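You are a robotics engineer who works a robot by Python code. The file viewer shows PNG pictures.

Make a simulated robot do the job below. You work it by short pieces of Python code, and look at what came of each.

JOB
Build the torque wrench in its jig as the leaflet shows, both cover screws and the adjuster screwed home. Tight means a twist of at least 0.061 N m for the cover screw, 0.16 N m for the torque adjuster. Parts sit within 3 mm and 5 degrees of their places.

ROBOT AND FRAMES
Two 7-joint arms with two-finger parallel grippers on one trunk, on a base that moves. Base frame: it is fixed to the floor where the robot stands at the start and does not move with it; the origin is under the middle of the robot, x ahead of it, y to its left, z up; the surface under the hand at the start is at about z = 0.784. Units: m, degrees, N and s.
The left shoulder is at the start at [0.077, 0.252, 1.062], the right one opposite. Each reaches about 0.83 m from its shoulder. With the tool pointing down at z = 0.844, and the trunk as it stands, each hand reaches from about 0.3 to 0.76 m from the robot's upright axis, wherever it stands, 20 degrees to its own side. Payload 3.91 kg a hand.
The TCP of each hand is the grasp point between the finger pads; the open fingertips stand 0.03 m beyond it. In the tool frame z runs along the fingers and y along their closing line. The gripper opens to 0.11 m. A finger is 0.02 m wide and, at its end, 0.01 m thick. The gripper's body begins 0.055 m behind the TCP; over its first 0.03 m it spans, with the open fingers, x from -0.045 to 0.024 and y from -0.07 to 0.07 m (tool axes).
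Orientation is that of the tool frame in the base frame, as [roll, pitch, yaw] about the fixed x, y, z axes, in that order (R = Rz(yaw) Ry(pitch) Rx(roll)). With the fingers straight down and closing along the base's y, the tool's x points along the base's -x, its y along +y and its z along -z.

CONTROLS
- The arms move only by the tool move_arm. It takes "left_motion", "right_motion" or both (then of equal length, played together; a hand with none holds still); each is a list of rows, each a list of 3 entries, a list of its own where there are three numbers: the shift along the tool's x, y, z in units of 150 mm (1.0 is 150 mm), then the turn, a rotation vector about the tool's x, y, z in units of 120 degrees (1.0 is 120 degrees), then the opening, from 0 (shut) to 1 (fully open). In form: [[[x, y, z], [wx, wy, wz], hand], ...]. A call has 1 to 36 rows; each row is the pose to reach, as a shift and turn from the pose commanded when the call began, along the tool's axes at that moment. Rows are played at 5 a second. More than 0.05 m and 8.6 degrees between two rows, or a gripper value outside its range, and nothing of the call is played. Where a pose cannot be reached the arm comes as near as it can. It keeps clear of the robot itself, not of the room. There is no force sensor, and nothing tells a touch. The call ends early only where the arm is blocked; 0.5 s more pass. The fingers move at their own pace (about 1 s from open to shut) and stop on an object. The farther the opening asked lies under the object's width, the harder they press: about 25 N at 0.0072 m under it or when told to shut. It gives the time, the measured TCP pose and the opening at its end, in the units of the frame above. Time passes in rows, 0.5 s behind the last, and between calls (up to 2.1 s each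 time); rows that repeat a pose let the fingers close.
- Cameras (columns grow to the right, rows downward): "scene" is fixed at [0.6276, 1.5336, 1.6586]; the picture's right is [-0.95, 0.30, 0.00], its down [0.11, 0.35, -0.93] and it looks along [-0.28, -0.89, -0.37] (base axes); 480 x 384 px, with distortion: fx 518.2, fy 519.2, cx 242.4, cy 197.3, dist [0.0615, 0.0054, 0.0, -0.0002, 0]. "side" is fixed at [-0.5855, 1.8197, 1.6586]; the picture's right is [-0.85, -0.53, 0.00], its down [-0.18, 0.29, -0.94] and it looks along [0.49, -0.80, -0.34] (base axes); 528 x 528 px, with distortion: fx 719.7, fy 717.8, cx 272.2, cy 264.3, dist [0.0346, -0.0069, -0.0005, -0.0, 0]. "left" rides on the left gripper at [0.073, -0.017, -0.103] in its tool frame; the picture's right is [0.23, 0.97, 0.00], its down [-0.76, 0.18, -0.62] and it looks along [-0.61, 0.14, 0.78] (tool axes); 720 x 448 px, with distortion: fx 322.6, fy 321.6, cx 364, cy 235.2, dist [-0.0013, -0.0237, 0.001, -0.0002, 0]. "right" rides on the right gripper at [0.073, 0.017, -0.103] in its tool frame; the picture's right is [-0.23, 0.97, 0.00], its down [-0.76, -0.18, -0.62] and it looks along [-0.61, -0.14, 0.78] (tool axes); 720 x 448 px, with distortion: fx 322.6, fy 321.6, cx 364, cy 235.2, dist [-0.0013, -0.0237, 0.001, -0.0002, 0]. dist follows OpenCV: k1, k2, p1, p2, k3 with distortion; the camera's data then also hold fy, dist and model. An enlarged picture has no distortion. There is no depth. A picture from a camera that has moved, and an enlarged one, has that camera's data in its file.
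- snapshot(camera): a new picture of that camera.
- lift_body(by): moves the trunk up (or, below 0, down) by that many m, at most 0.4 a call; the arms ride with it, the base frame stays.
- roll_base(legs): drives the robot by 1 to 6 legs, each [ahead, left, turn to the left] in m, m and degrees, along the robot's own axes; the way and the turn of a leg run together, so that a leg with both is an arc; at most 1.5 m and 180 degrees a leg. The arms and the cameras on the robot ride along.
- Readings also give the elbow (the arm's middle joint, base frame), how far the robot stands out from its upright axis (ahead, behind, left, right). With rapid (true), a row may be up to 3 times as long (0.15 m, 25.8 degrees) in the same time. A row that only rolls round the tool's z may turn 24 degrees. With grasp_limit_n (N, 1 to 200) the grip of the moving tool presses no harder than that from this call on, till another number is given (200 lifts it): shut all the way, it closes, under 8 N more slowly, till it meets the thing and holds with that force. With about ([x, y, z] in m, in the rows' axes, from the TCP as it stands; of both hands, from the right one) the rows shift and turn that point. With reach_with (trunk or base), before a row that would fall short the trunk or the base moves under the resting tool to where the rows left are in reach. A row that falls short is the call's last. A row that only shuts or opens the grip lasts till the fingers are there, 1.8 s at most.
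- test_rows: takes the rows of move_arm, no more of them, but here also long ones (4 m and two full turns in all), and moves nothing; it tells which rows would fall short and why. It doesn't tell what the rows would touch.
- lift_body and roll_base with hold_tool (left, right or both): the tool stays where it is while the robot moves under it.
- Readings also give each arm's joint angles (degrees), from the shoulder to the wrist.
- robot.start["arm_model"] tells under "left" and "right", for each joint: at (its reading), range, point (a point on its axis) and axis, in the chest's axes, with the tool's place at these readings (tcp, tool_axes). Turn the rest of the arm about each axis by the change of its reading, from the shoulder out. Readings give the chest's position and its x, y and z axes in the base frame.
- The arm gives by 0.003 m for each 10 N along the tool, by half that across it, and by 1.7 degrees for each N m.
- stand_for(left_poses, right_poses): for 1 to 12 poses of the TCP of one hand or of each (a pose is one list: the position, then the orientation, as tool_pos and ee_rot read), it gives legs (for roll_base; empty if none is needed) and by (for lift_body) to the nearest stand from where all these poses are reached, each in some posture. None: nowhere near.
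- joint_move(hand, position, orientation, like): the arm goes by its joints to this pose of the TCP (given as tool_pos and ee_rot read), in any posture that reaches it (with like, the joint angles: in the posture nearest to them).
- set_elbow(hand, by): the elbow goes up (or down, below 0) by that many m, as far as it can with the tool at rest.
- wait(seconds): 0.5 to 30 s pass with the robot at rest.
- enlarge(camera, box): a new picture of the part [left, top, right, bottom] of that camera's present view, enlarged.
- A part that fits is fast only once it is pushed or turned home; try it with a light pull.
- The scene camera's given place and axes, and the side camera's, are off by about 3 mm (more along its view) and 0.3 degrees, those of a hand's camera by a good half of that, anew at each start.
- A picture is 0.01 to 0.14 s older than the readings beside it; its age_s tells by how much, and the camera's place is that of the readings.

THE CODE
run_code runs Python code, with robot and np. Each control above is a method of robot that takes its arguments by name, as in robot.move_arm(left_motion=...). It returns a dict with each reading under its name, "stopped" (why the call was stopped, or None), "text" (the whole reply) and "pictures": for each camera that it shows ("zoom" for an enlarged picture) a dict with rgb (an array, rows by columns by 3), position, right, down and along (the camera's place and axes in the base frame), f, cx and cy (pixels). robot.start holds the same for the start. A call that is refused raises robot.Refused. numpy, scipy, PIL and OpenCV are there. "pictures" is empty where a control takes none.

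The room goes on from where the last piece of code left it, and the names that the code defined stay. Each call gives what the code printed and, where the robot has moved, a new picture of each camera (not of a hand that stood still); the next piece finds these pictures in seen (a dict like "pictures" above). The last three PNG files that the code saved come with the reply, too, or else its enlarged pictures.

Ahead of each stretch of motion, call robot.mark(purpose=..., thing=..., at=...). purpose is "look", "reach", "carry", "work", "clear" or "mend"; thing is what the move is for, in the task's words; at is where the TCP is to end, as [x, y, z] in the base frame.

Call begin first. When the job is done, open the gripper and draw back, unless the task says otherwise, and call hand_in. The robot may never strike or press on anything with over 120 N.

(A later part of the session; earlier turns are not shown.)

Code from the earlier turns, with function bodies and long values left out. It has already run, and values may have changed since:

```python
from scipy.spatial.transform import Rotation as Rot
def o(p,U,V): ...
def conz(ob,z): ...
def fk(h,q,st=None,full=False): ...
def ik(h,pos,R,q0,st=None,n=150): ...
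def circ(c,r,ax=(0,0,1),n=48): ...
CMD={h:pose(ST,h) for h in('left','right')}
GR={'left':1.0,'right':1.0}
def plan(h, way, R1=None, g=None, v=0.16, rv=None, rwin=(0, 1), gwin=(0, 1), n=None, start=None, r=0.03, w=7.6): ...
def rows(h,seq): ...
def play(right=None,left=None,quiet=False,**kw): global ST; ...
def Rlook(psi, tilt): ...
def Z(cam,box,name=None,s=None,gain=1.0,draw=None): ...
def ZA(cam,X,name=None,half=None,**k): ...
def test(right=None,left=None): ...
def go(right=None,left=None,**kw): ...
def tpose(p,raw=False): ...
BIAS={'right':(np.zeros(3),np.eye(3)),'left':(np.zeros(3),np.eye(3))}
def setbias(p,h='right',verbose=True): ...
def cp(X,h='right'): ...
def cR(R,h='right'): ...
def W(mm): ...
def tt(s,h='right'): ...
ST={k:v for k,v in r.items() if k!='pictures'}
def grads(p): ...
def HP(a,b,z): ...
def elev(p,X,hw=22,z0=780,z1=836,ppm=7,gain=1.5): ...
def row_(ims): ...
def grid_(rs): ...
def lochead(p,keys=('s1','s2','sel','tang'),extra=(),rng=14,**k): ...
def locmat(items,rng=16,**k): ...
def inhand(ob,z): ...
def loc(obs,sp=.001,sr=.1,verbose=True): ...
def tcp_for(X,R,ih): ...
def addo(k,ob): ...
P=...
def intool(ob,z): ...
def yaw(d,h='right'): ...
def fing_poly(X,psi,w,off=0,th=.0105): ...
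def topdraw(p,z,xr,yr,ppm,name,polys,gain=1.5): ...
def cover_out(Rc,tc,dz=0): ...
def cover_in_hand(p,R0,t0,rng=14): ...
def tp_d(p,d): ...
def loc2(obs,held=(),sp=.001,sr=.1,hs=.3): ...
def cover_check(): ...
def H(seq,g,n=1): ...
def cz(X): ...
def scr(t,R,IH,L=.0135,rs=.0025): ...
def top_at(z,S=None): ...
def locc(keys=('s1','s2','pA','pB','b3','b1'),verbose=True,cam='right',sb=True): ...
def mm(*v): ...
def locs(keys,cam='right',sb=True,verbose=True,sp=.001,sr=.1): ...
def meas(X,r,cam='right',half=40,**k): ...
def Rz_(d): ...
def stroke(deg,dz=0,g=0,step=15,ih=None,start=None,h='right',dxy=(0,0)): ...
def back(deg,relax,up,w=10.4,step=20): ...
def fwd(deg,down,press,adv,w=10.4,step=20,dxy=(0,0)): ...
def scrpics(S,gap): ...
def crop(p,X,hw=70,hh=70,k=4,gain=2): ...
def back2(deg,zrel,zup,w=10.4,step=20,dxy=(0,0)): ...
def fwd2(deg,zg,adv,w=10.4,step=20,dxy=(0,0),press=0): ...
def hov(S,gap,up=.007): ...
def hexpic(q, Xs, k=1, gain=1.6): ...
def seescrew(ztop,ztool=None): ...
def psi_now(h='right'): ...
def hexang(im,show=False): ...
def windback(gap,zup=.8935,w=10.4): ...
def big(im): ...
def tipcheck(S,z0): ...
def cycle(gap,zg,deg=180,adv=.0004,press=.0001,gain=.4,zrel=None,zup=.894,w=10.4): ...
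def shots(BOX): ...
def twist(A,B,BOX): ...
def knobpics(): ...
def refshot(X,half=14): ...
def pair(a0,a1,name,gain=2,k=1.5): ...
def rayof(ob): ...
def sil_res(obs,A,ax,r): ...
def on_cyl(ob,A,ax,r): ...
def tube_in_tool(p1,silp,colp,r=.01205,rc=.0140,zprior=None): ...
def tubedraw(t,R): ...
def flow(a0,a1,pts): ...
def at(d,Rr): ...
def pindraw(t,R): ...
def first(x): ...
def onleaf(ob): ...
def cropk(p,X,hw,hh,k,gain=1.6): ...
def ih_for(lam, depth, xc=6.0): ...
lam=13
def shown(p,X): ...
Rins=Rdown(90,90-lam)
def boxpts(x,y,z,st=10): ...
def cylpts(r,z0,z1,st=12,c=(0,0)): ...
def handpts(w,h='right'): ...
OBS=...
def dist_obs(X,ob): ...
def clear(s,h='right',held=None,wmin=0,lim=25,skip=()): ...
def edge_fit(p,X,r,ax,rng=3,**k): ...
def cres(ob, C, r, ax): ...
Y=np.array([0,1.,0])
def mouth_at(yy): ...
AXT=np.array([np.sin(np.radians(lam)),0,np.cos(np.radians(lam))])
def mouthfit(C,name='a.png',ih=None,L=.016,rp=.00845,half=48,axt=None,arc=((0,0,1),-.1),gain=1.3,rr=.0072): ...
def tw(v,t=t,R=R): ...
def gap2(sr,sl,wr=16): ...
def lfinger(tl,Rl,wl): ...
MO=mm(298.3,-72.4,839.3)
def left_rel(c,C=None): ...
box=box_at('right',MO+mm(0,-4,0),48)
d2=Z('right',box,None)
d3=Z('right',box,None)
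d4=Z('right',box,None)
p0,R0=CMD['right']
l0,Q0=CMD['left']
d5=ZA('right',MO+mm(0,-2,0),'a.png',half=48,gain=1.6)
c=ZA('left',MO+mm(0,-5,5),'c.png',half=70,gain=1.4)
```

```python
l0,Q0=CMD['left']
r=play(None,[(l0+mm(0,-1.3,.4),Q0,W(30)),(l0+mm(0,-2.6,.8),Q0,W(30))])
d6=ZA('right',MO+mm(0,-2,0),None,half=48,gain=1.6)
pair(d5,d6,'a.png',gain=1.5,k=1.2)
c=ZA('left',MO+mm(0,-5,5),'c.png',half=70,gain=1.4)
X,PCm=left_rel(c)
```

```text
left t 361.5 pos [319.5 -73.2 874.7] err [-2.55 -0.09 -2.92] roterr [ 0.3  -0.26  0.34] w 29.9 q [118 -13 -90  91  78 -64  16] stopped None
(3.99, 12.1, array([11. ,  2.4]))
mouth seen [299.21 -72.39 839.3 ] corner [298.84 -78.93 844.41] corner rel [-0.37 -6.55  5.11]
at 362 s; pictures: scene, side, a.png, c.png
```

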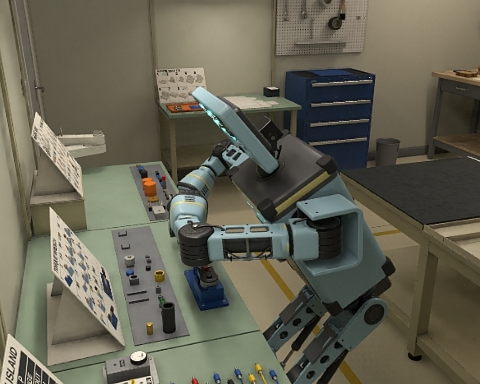

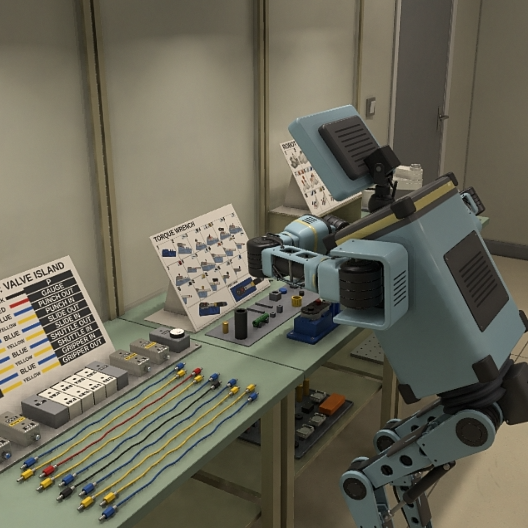

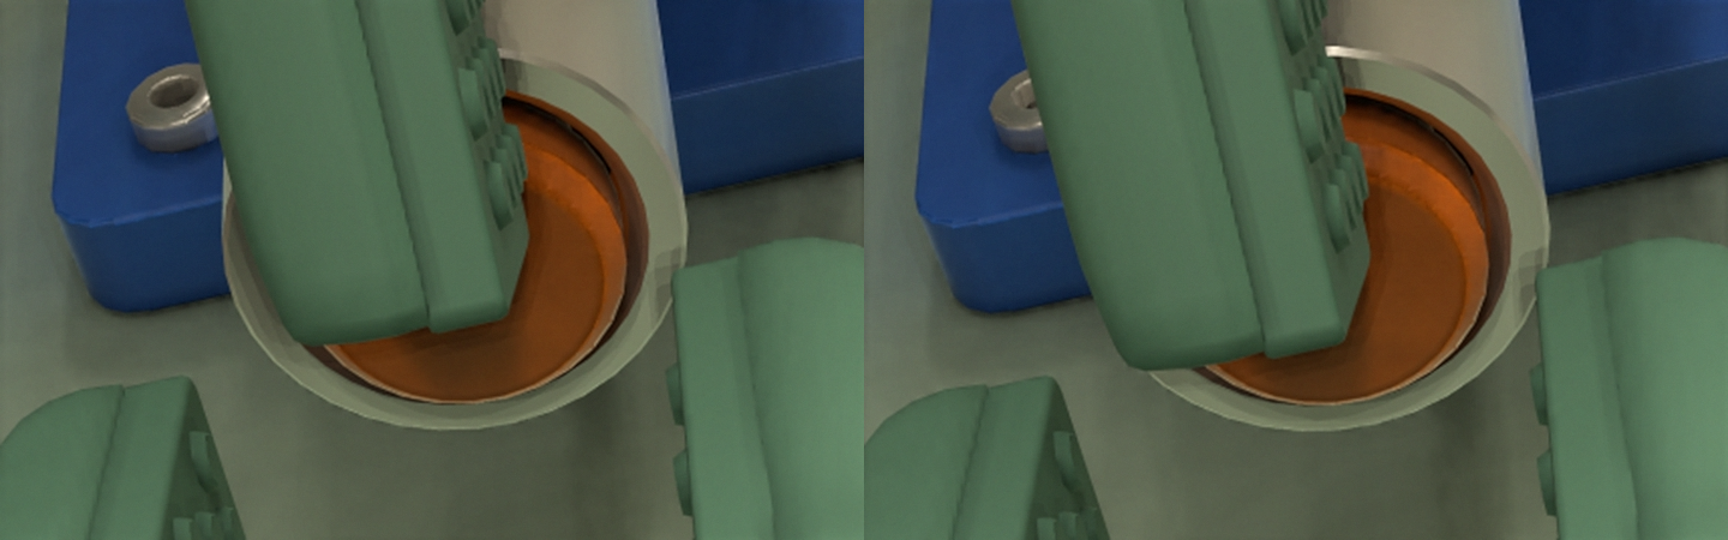

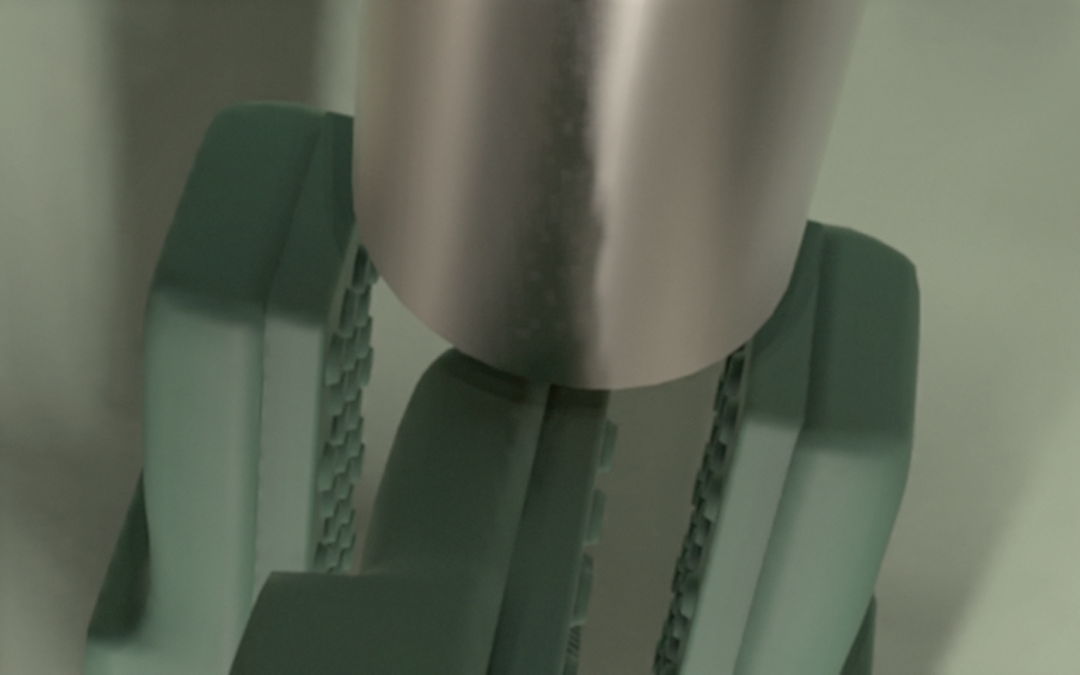

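```python
l0,Q0=CMD['left']
park=mm(290,500,975)
sl=plan('left',[l0+mm(0,-2,45),mm(370,200,975),mm(350,420,980),park],Q0,r=.05,v=.2)
ihq=ih_for(lam,8,4.0)
Xp=P['plunger'].copy()
Rp=Rlook(183,lam); pk=tcp_for(Xp,Rp,ihq); pre=pk+mm(0,0,62)
p0,R0=CMD['right']
sr=plan('right',[p0+mm(15,-25,50),mm(420,20,945),pre+mm(-15,-50,25),pre],Rp,g=W(28),rwin=(.08,.85),gwin=(0,.5),r=.05,v=.17)
sr=[(p0,R0,GR['right'])]*5+sr
print(len(sr),len(sl),gap2(sr,sl)); clear(sr); clear(sl,'left')
s2=plan('right',[pk],start=sr[-1]); clear(s2)
print(test(sr,sl))
qq=np.array(ST['right_joint angles'])
for p,R,g in sr+s2: qq,e=ik('right',p,R,qq,None,40)
print(np.round(qq),e)
qq=np.array(ST['left_joint angles'])
for p,R,g in sl: qq,e=ik('left',p,R,qq,None,40)
print(np.round(qq),e, np.round(fk('left',qq,None,True)[2],3))
```

```text
28 18 [14, 42, 71, 98, 131, 167, 205, 239, 258, 275, 292, 309, 326, 345, 362, 377, 383, 364, 334, 304, 276, 247, 218, 190, 170, 153, 144, 141]
{('fing', 'tube'): (8.5, 0), ('body', 'table'): (24.3, 4)}
{('fing', 'tube'): (2.6, 0)}
{('fing', 'sleeve'): (17.8, 1), ('fing', 'plunger'): (5.5, 1), ('fing', 'table'): (22.0, 1), ('body', 'sleeve'): (22.2, 1)}
right 28 right hand would fall short: row 18, 19, 20, 21, 22, 23, 24, 25, 26, 27, 28 (row 18: the arm would meet the other arm; short by 0.027 m and 8.0 degrees; no clear posture reaches the last pose from here; it does with the base 0.0 m ahead and 0.1 to the left and the trunk moved by -0.15; with reach_with the robot looks for a place from which the rows are in reach)
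False
[ 119.  -12.  -93.   67. -105.   84. -103.] 8.464799223362977e-06
[114.  96. -66. 134. 124. -83. -50.] 6.393299418080243e-07 [[0.046 0.353 1.063]
 [0.046 0.423 1.063]
 [0.035 0.522 1.065]
 [0.039 0.757 1.077]
 [0.132 0.719 1.102]
 [0.29  0.589 1.143]
 [0.29  0.563 1.094]]
at 362 s; pictures: scene, side
```

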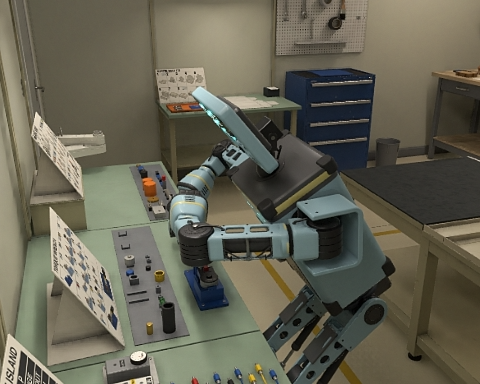

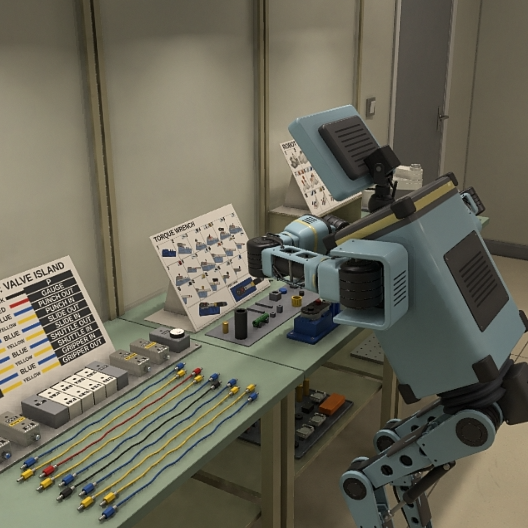

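```python
sl2=list(sl)+[sl[-1]]*(len(sr)-len(sl))
print(robot.test_rows(right_motion=rows('right',sr),left_motion=rows('left',sl2))['text'][:900])
```

```text
every row is in reach
at 362 s; pictures: scene, side
```

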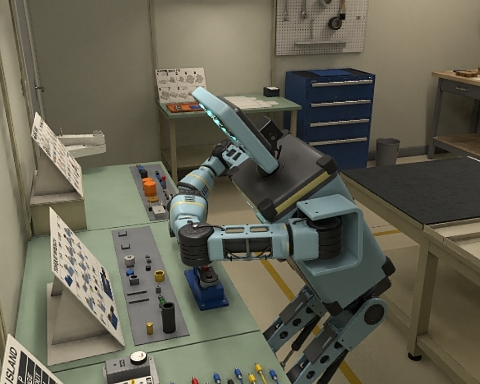

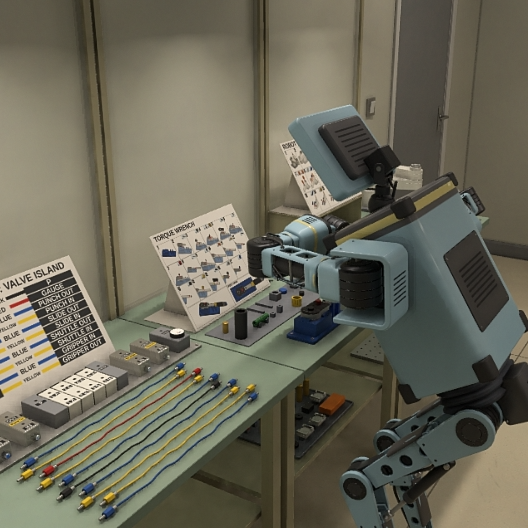

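```python
def test(right=None,left=None):
    seqs={h:list(s) for h,s in(('right',right),('left',left)) if s}
    N=max(len(s) for s in seqs.values()); seqs={h:s+[s[-1]]*(N-len(s)) for h,s in seqs.items()}
    if N>36: seqs={h:[s[int(round(i))] for i in np.linspace(0,N-1,36)] for h,s in seqs.items()}
    t=robot.test_rows(**{h+'_motion':rows(h,s) for h,s in seqs.items()})['text']
    if 'every row is in reach' not in t: print(t); return False
    return True
robot.mark(purpose='clear',thing='roller',at=[float(v) for v in l0+mm(0,-2,35)])
r=go([(p0+mm(0,-3,0),R0,W(22)),(p0+mm(0,-8,2),R0,W(23)),(p0+mm(1,-13,5),R0,W(24))],[(l0+mm(0,-1.5,4),Q0,W(30)),(l0+mm(0,-2,17),Q0,W(30)),(l0+mm(0,-1,35),Q0,W(30))])
l0,Q0=CMD['left']; p0,R0=CMD['right']
sl=plan('left',[l0+mm(10,30,30),mm(370,200,975),mm(350,420,980),park],Q0,r=.05,v=.2)
sr=plan('right',[p0+mm(15,-12,50),mm(420,20,945),pre+mm(-15,-50,25),pre],Rp,g=W(28),rwin=(.08,.85),gwin=(0,.5),r=.05,v=.16)
sr=[(p0,R0,GR['right'])]*2+sr
print(len(sr),len(sl),gap2(sr,sl)); clear(sr); clear(sl,'left')
robot.mark(purpose='reach',thing='plunger',at=[float(v) for v in pk])
r=go(sr,sl)
a=ZA('right',Xp-mm(0,0,5),'a.png',half=40,gain=1.6,draw=[circ(Xp,.0072),circ(Xp-mm(0,0,1.2),.00845)])
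```

```text
right t 362.7 pos [ 298.8 -126.9  845.9] err [-0.95 -0.41  1.13] roterr [ 0.1  -0.07  0.11] w 24.2 q [  74   93  -76  118  -12   58 -119] stopped None
left t 362.7 pos [320.2 -75.9 909.6] err [-1.85 -1.79 -3.02] roterr [ 0.3  -0.26  0.44] w 29.9 q [122 -13 -87  91  83 -66  16] stopped None
25 18 [45, 71, 95, 119, 143, 159, 173, 187, 203, 218, 235, 251, 267, 283, 294, 298, 295, 276, 247, 217, 189, 170, 153, 144, 141]
{('fing', 'tube'): (21.5, 0)}
{}
right t 368.1 pos [499.7 311.1 900. ] err [ 0.55 -1.32  0.02] roterr [-0.19 -0.11  0.15] w 27.7 q [ 126  -12  -90   67 -100   88 -104] stopped None
left t 368.1 pos [285.6 499.2 973.8] err [-4.4 -0.8 -1.2] roterr [ 0.3  -0.26  0.44] w 29.9 q [113  97 -63 135 124 -83 -49] stopped None
at 368 s; pictures: scene, right, left, side, a.png
```

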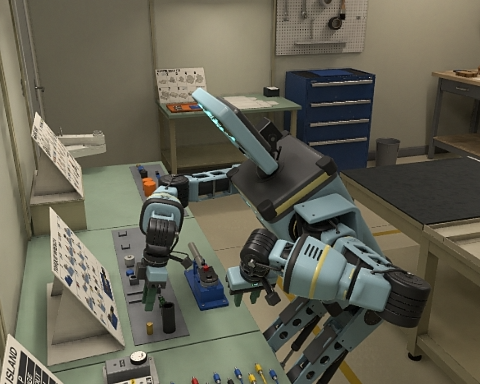

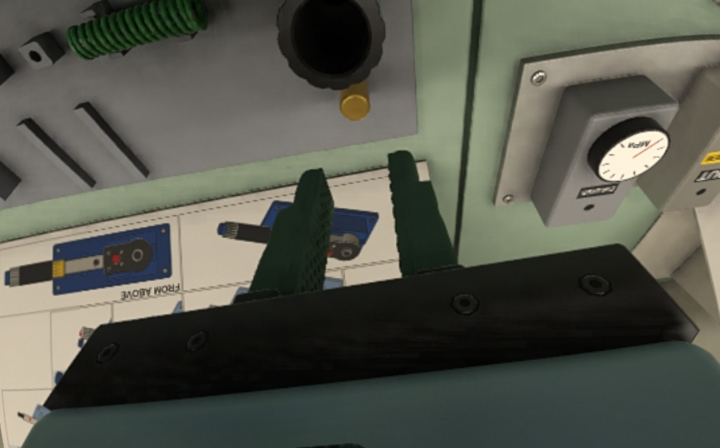

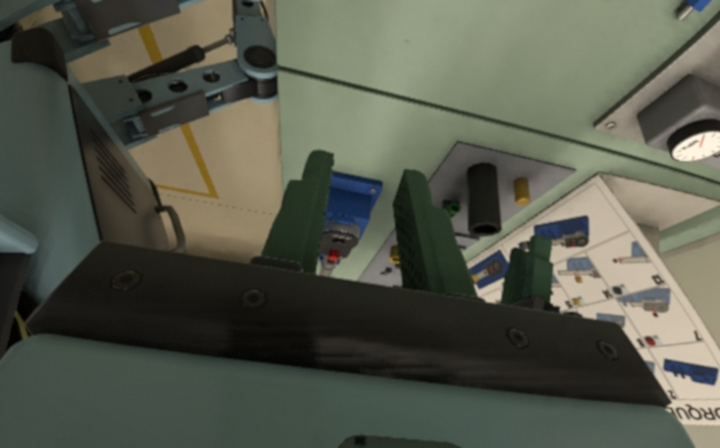

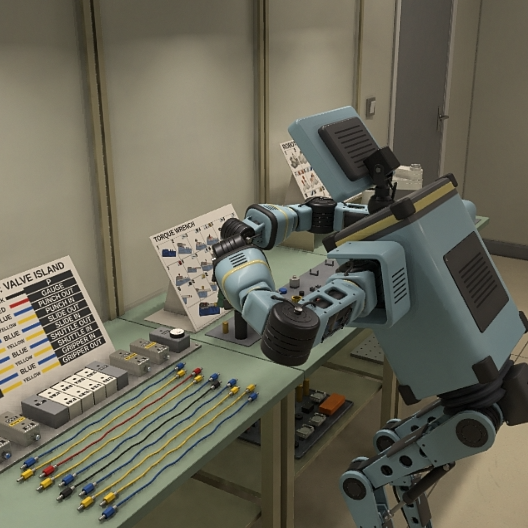

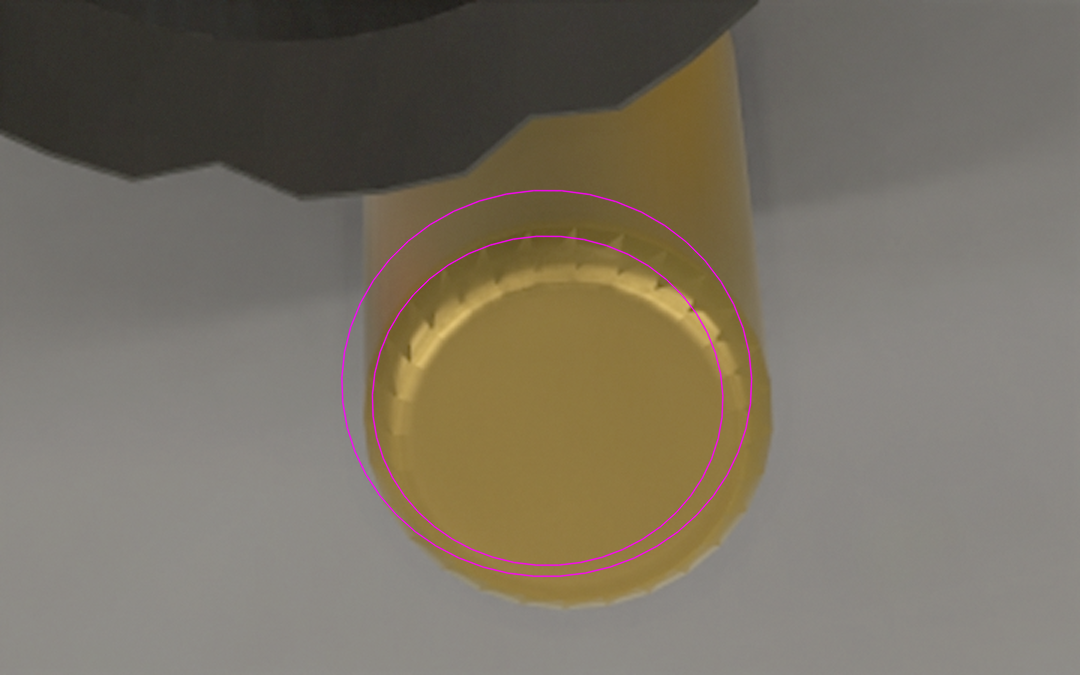

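```python
Xp2=conz(o(a,568,418),Xp[2]-.0014); Xp2[2]=Xp[2]; print(Xp2*1000)
setbias(a)
b=Z('right',[55,0,215,80],'b.png',gain=2)
c=Z('right',[260,0,400,100],'c.png',gain=2.5)
```

```text
[503.5937 313.1871 815.3614]
true [500.33 312.72 900.02] bias [1.18 0.31 0.04] [-0.14  0.04  0.16]
at 368 s; pictures: b.png, c.png
```

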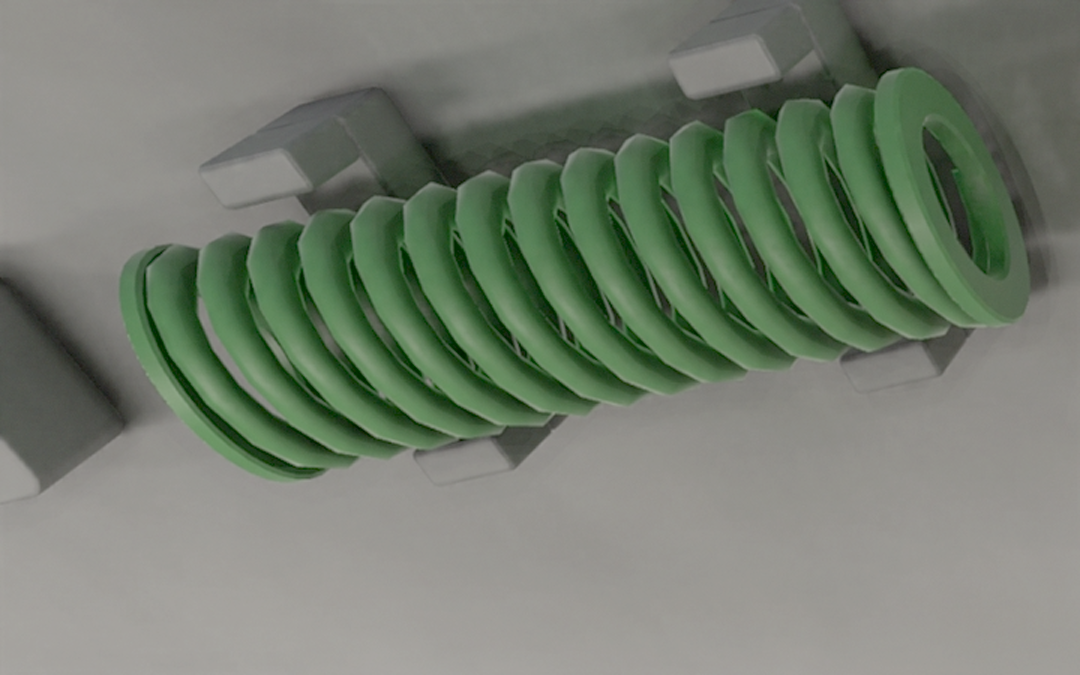

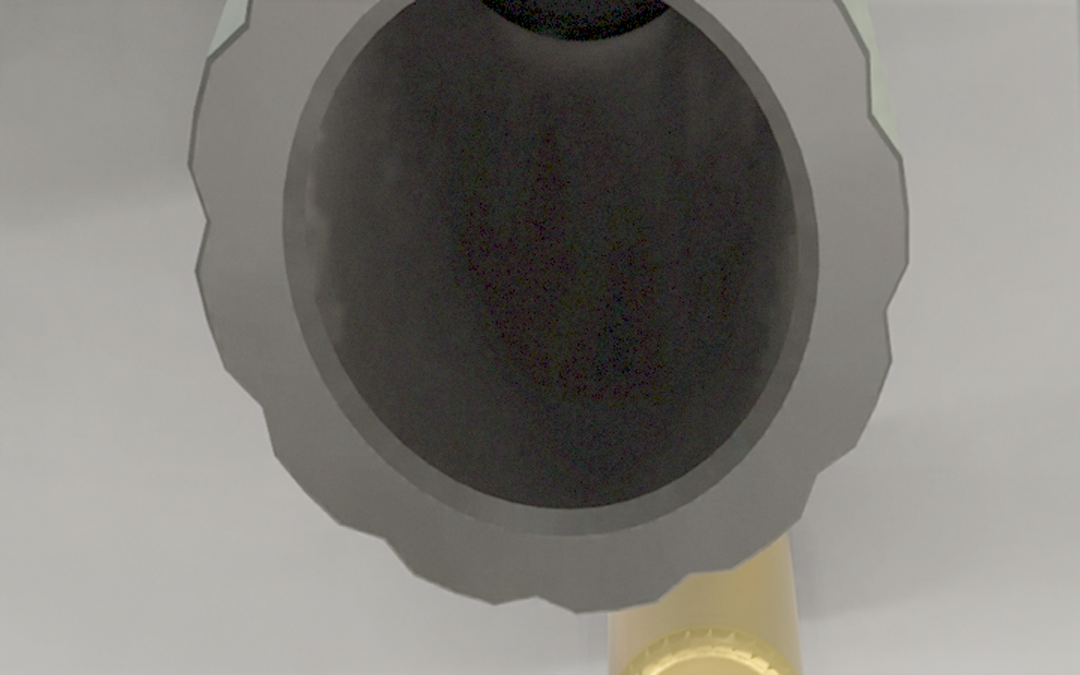

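```python
for zz in (795,797,799):
    E=conz(o(b,965,195),zz/1000); print(zz,'front face centre',np.round(E*1000,1), 'r',np.round(np.array(sil_res([o(b,905,69),o(b,1000,325),o(b,160,244),o(b,290,481)],E,Y,0))*1000,2))
E=conz(o(b,965,195),.797)
print([np.round(on_cyl(o(b,*uv),E,Y,.0084)*1000,1) for uv in ((121,300),(150,380),(220,455),(886,120),(925,230))])
for uv in ((200,168),(290,150),(313,190),(228,209),(415,455),(433,485),(513,467),(670,57),(760,37),(780,75),(692,98),(843,360),(858,392),(941,372)): print(uv,np.round(conz(o(b,*uv),.797)*1000,1),end='; ')
print()
pts=np.array([conz(o(c,*uv),.8638) for uv in ((283,210),(819,260),(570,535),(400,478),(750,450))])[:,:2]
def cfit(pts):
    A=np.c_[2*pts,np.ones(len(pts))]; s=np.linalg.lstsq(A,(pts**2).sum(1),rcond=None)[0]; return s[:2]*1000,np.sqrt(s[2]+s[:2]@s[:2])*1000
print('chamfer',cfit(pts))
print('bore',cfit(np.array([conz(o(c,*uv),.8628) for uv in ((305,210),(800,255),(570,509),(410,452),(735,430))])[:,:2]))
print('outer',cfit(np.array([conz(o(c,*uv),.8638) for uv in ((190,163),(197,272),(909,255),(495,604),(580,613),(857,448),(275,452))])[:,:2]))
Xp=Xp2; pk=tcp_for(Xp,Rp,ihq)
s=H(plan('right',[cp(pk)+mm(0,0,25),cp(pk)],cR(Rp),g=W(25),n=6,r=.015),W(25),1); clear(s)
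r=go(s)
t,R=tpose(ZA('right',Xp,'a.png',half=60,gain=2)); w=ST['right_gripper_width']*1000
def tw(v,t=t,R=R): return t+R@np.array(v,float)/1000
d=ZA('scene',Xp+mm(0,0,0),'b.png',half=14,gain=1.5,draw=[np.array([tw((-9.5,sg*(w/2+1),30.5)),tw((9.5,sg*(w/2+1),30.5))]) for sg in (1,-1)]+[circ(Xp,.0072)])
e=ZA('left',Xp,'c.png',half=45,gain=1.5)
```

```text
795 front face centre [448.7 245.8 795. ] r [8.28 8.78 8.33 8.76]
797 front face centre [448.3 246.7 797. ] r [8.19 8.68 8.24 8.66]
799 front face centre [447.9 247.6 799. ] r [8.11 8.59 8.15 8.57]
[array([441.8, 180.4, 802.3]), array([446.5, 180. , 805.2]), array([452.6, 179.7, 804.2]), array([441.7, 245.9, 802.2]), array([448.1, 246.1, 805.4])]
(200, 168) [436.1 189.9 797. ]; (290, 150) [436.3 197.6 797. ]; (313, 190) [438.9 197.2 797. ]; (228, 209) [438.8 189.7 797. ]; (415, 455) [457.3 189.8 797. ]; (433, 485) [459.8 189.4 797. ]; (513, 467) [459.7 197.2 797. ]; (670, 57) [436.2 230.  797. ]; (760, 37) [436.3 237.4 797. ]; (780, 75) [438.7 237.4 797. ]; (692, 98) [438.8 229.9 797. ]; (843, 360) [457.3 230.1 797. ]; (858, 392) [459.8 229.8 797. ]; (941, 372) [459.6 237.5 797. ]; 
chamfer (array([450.277 , 313.9968]), np.float64(13.36362758709154))
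bore (array([450.2322, 314.0541]), np.float64(12.409470358114183))
outer (array([450.1489, 314.172 ]), np.float64(17.878836804224193))
{('fing', 'sleeve'): (17.8, 6), ('fing', 'plunger'): (3.7, 5), ('fing', 'table'): (21.9, 5), ('body', 'sleeve'): (22.1, 6)}
right t 369.8 pos [501.6 312.4 836.6] err [ 2.15 -0.33 -1.34] roterr [-0.32 -0.17  0.31] w 25.6 q [ 120  -12  -94   67 -104   83 -103] stopped None
at 370 s; pictures: scene, right, side, a.png, b.png, c.png
```

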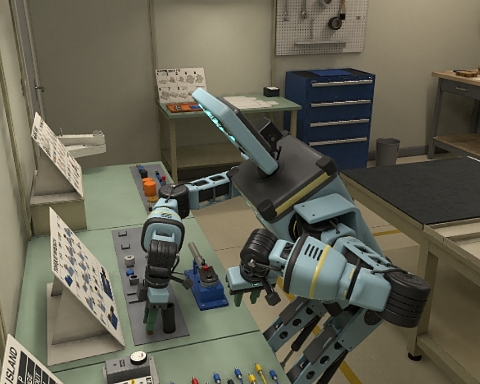

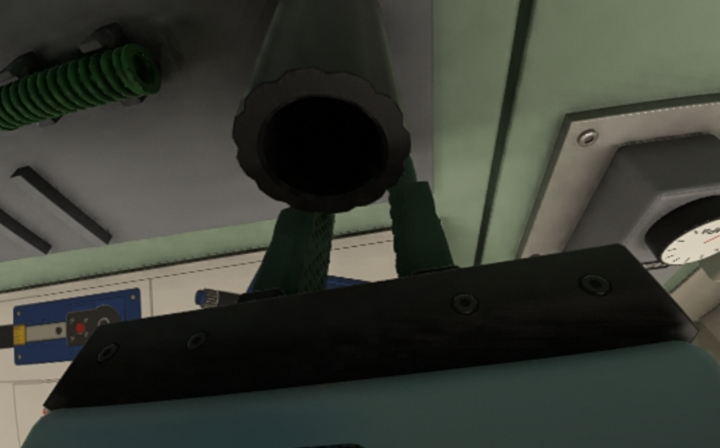

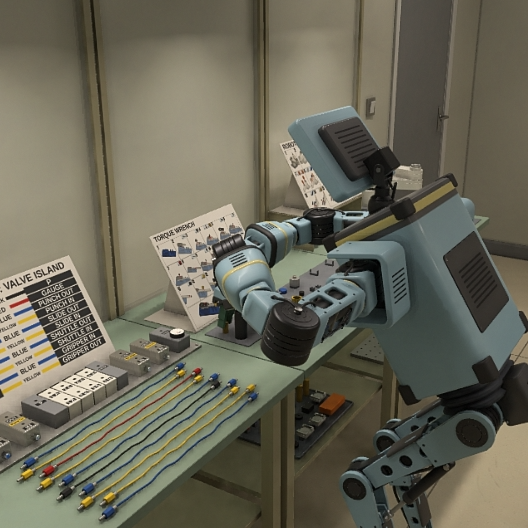

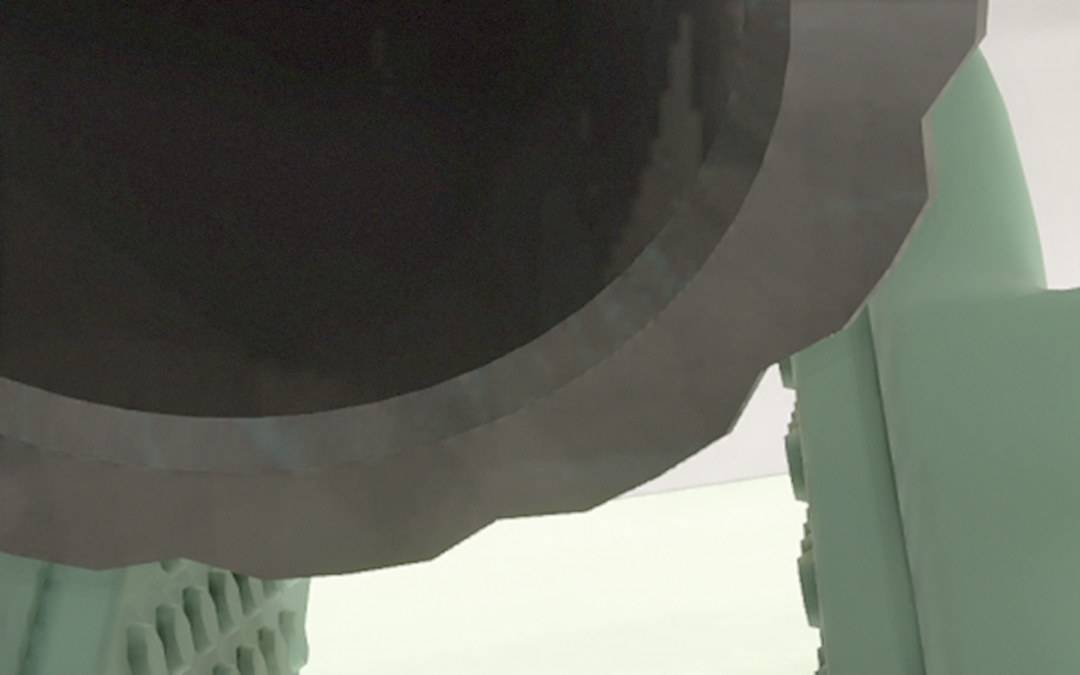

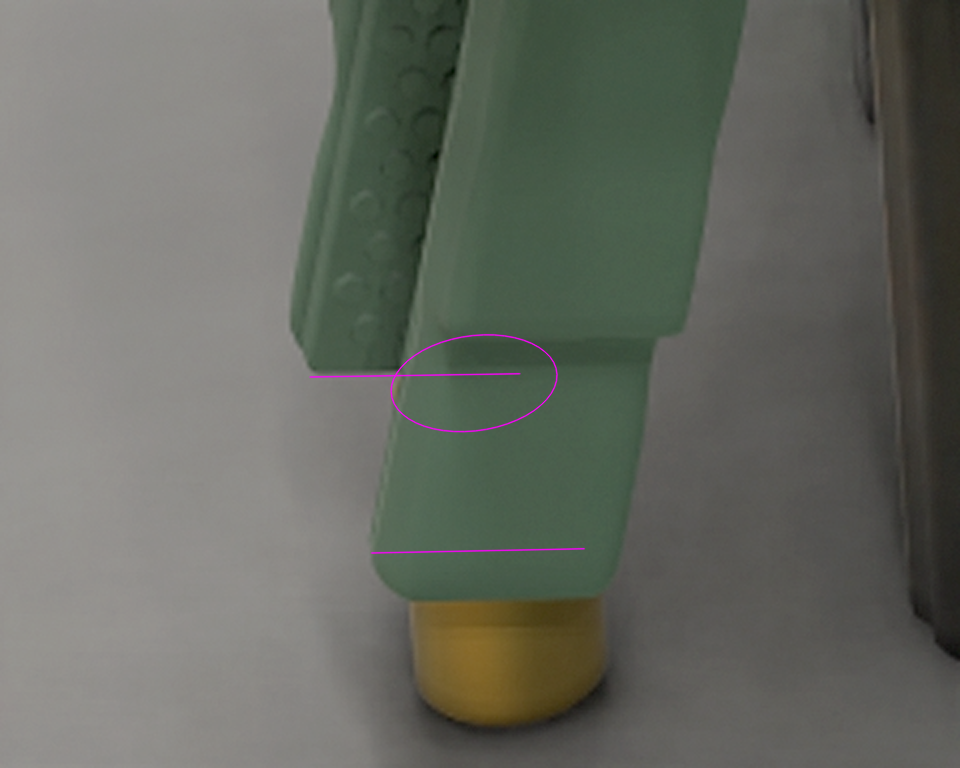

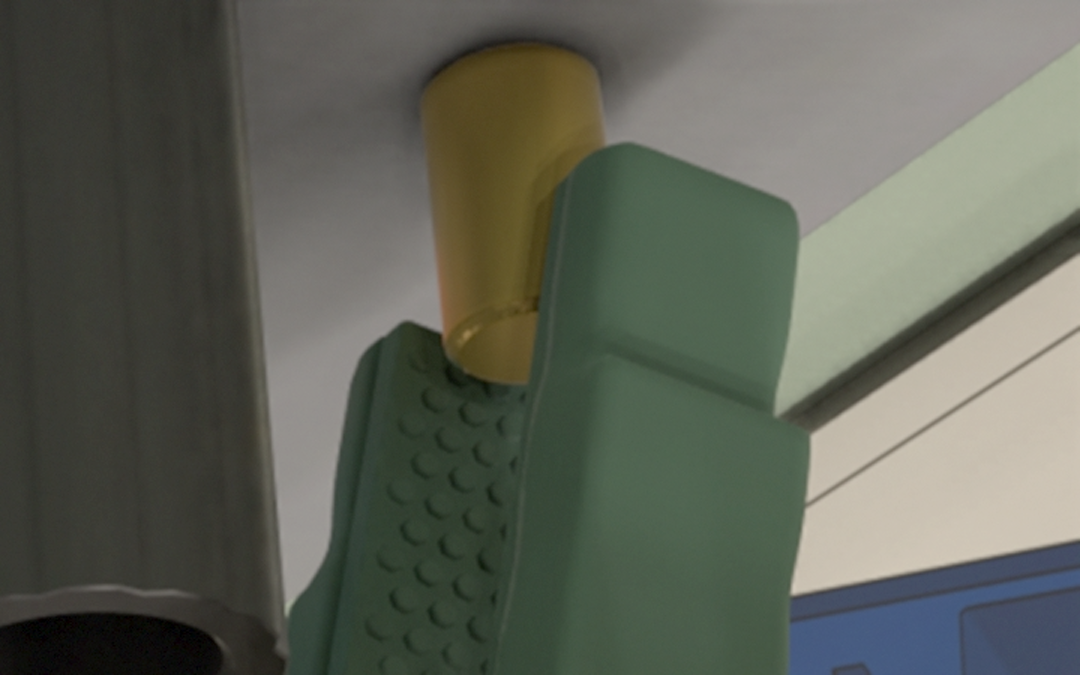

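```python
p0,R0=CMD['right']
r=play([(p0,R0,0),(p0,R0,0)],grasp_limit_n=18)
del OBS['plunger']; OBS['sleeve']=('cyl',449,314,18,864)
BIAS['right']=(mm(-.6,-.8,-.1),np.eye(3))
LP=.032
pre=cp(tcp_for(MO+mm(0,-32-16,0),Rins,ihq))
heldP=cylpts(8.5,0,32,8)@Rot.from_euler('y',lam,degrees=True).as_matrix().T+ihq*1000
s=plan('right',[p0+mm(0,-8,55),p0+mm(-25,-110,85),mm(390,-40,935),pre+mm(5,-12,40),pre],Rins,rwin=(.14,.9),v=.16,r=.04)
print(len(s),tt(s)); clear(s,held=heldP,wmin=16)
```

```text
right t 370.8 pos [501.5 312.5 836.5] err [ 2.05 -0.23 -1.44] roterr [-0.33 -0.07 -0.09] w 15.8 q [ 120  -12  -94   66 -104   83 -103] stopped None
24 OK
{('fing', 'sleeve'): (17.2, 0), ('held', 'table'): (6.0, 0), ('held', 'tube'): (14.6, 23)}
at 371 s; pictures: scene, right, side
```

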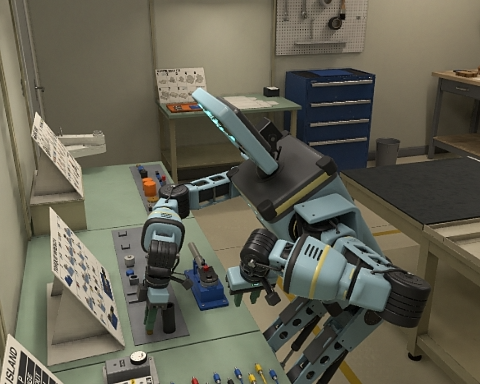

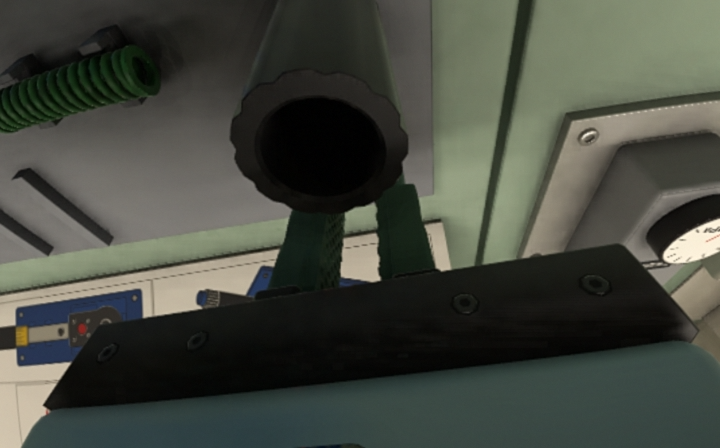

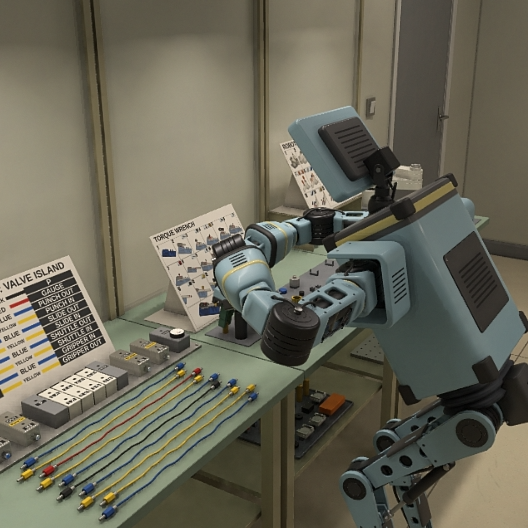

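```python
robot.mark(purpose='carry',thing='plunger',at=[float(v) for v in pre+mm(0,38,0)])
r=play(s)
q=locs(['b3','b4','gstand'])
am,Cm=mouthfit(MO,ih=ihq,L=LP)
t,R=tpose(am); X=t+R@ihq; ax=R@AXT
b=Z('right',[300,110,410,210],'b.png',gain=1.3,draw=[circ(X,.0072,ax),circ(X+ax*.0012,.00845,ax),circ(X+ax*(LP-.0012),.00845,ax)])
c=ZA('scene',MO+mm(0,-25,0),'c.png',half=14,gain=1.5,draw=[circ(X+ax*.0012,.00845,ax),circ(X+ax*(LP-.0012),.00845,ax),circ(Cm+mm(0,.4,0),.0121,Y)])
```

```text
right t 376.0 pos [ 298.4 -143.   843. ] err [-0.5  -0.78  0.64] roterr [0.   0.09 0.19] w 15.8 q [  66   93  -70  115  -11   61 -121] stopped None
raw {'b3': [-0.17, 0.25], 'b4': [-1.07, 3.0], 'gstand': [1.5, 3.37]}
loc [ 0.13 -0.35 -1.24] [-0.025 -0.025 -0.097] res px [ -4.8 -13.6   1.6   1.7   0.5   0.6]
fit {'b3': [0.11, -2.43], 'b4': [-0.16, 0.35], 'gstand': [0.04, 0.15]}
true [ 297.88 -143.07  842.31] bias [-1.02 -0.85 -0.05] [0.27 0.02 0.02]
rear [ 297.86 -120.43  839.45] ax [-0.0004  1.      0.0047] mouth-rear [ 0.71 48.03 -0.26] mouth-front [ 0.72 16.03 -0.41]
mouth [298.57 -72.4  839.19] 3.59
at 376 s; pictures: scene, right, side, a.png, b.png, c.png
```

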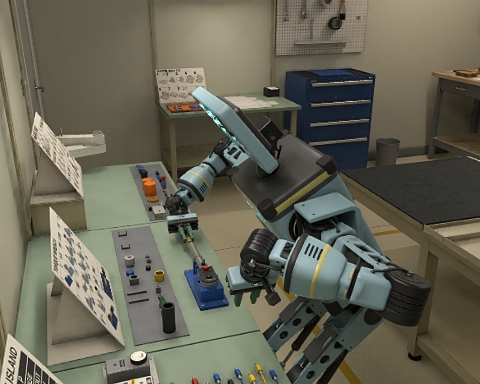

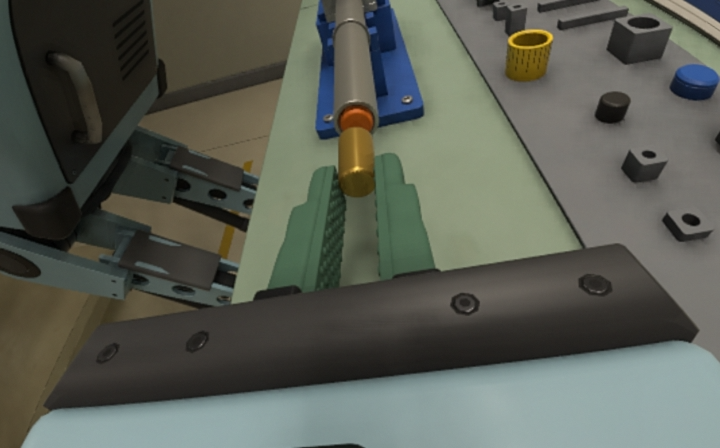

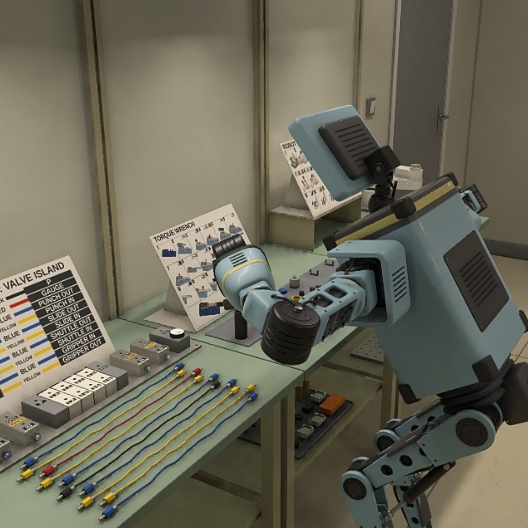

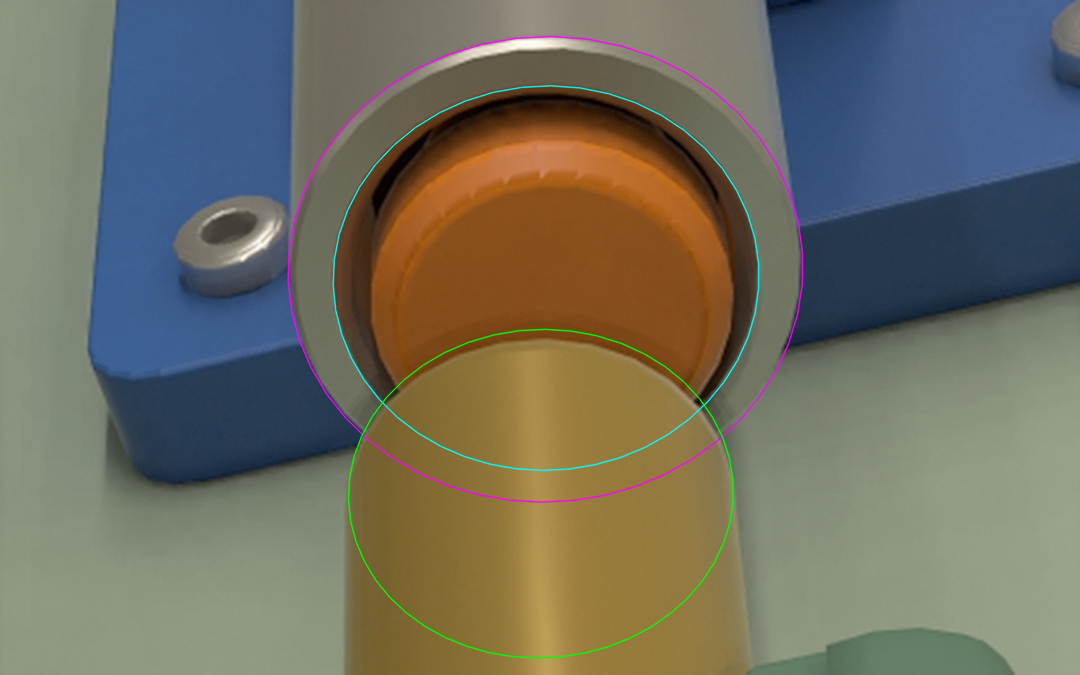

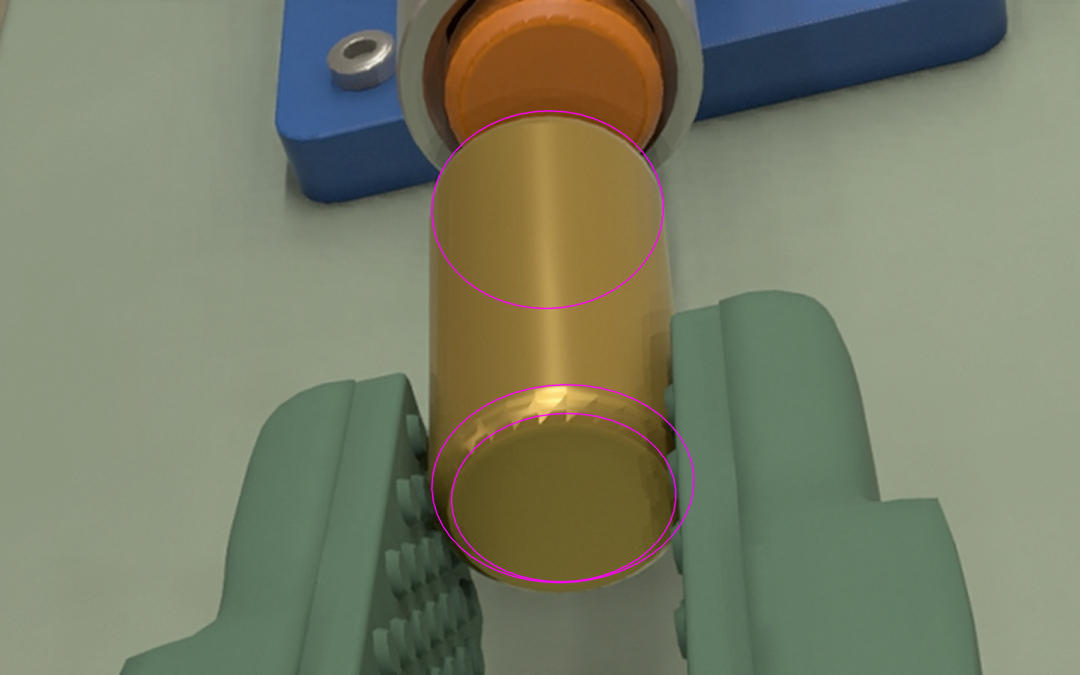

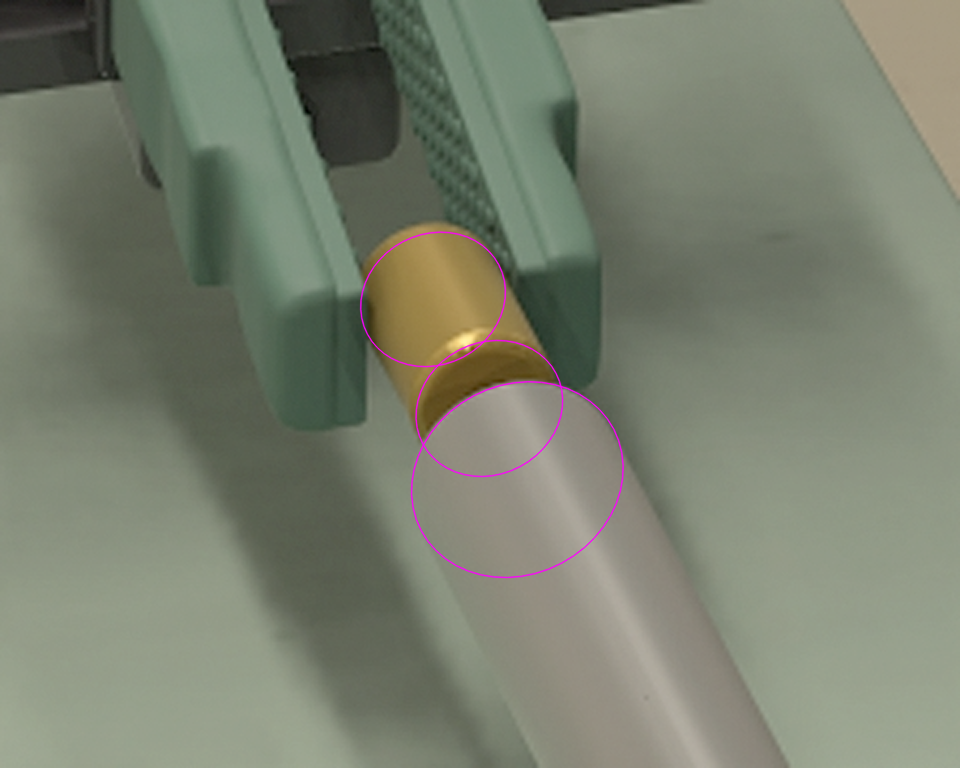

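```python
p0,R0=CMD['right']; p1=p0+mm(.6,0,-.9)
ihq2=ihq+Rins.T@mm(0,-1.35,.55)
r=go([(p1+mm(0,dy,0),R0,0) for dy in (2.5,8,13,17,21,26,31,35.5,38.5)])
q=locs(['b3','b4','gstand'])
am,Cm=mouthfit(MO,ih=ihq2,L=LP)
```

```text
right t 378.1 pos [ 300.6 -104.4  842.3] err [ 1.1  -0.68  0.84] roterr [0.   0.09 0.09] w 15.8 q [  66   91  -69  120  -13   54 -118] stopped None
raw {'b3': [0.14, 1.4], 'b4': [-0.02, 1.31], 'gstand': [0.19, 1.77]}
loc [-0.31 -1.18 -0.11] [-0.004 -0.008 -0.106] res px [-0.7  0.   0.4 -0.1  0.3  0.1]
fit {'b3': [0.06, -0.02], 'b4': [-0.04, 0.01], 'gstand': [-0.0, 0.03]}
true [ 298.79 -104.58  842.31] bias [-0.71 -0.86  0.84] [0.13 0.05 0.1 ]
rear [298.75 -83.31 839.94] ax [-0.0018  1.      0.0023] mouth-rear [-0.19 10.91 -0.75] mouth-front [ -0.13 -21.09  -0.82]
mouth [298.56 -72.4  839.19] 2.86
at 378 s; pictures: scene, right, side, a.png
```

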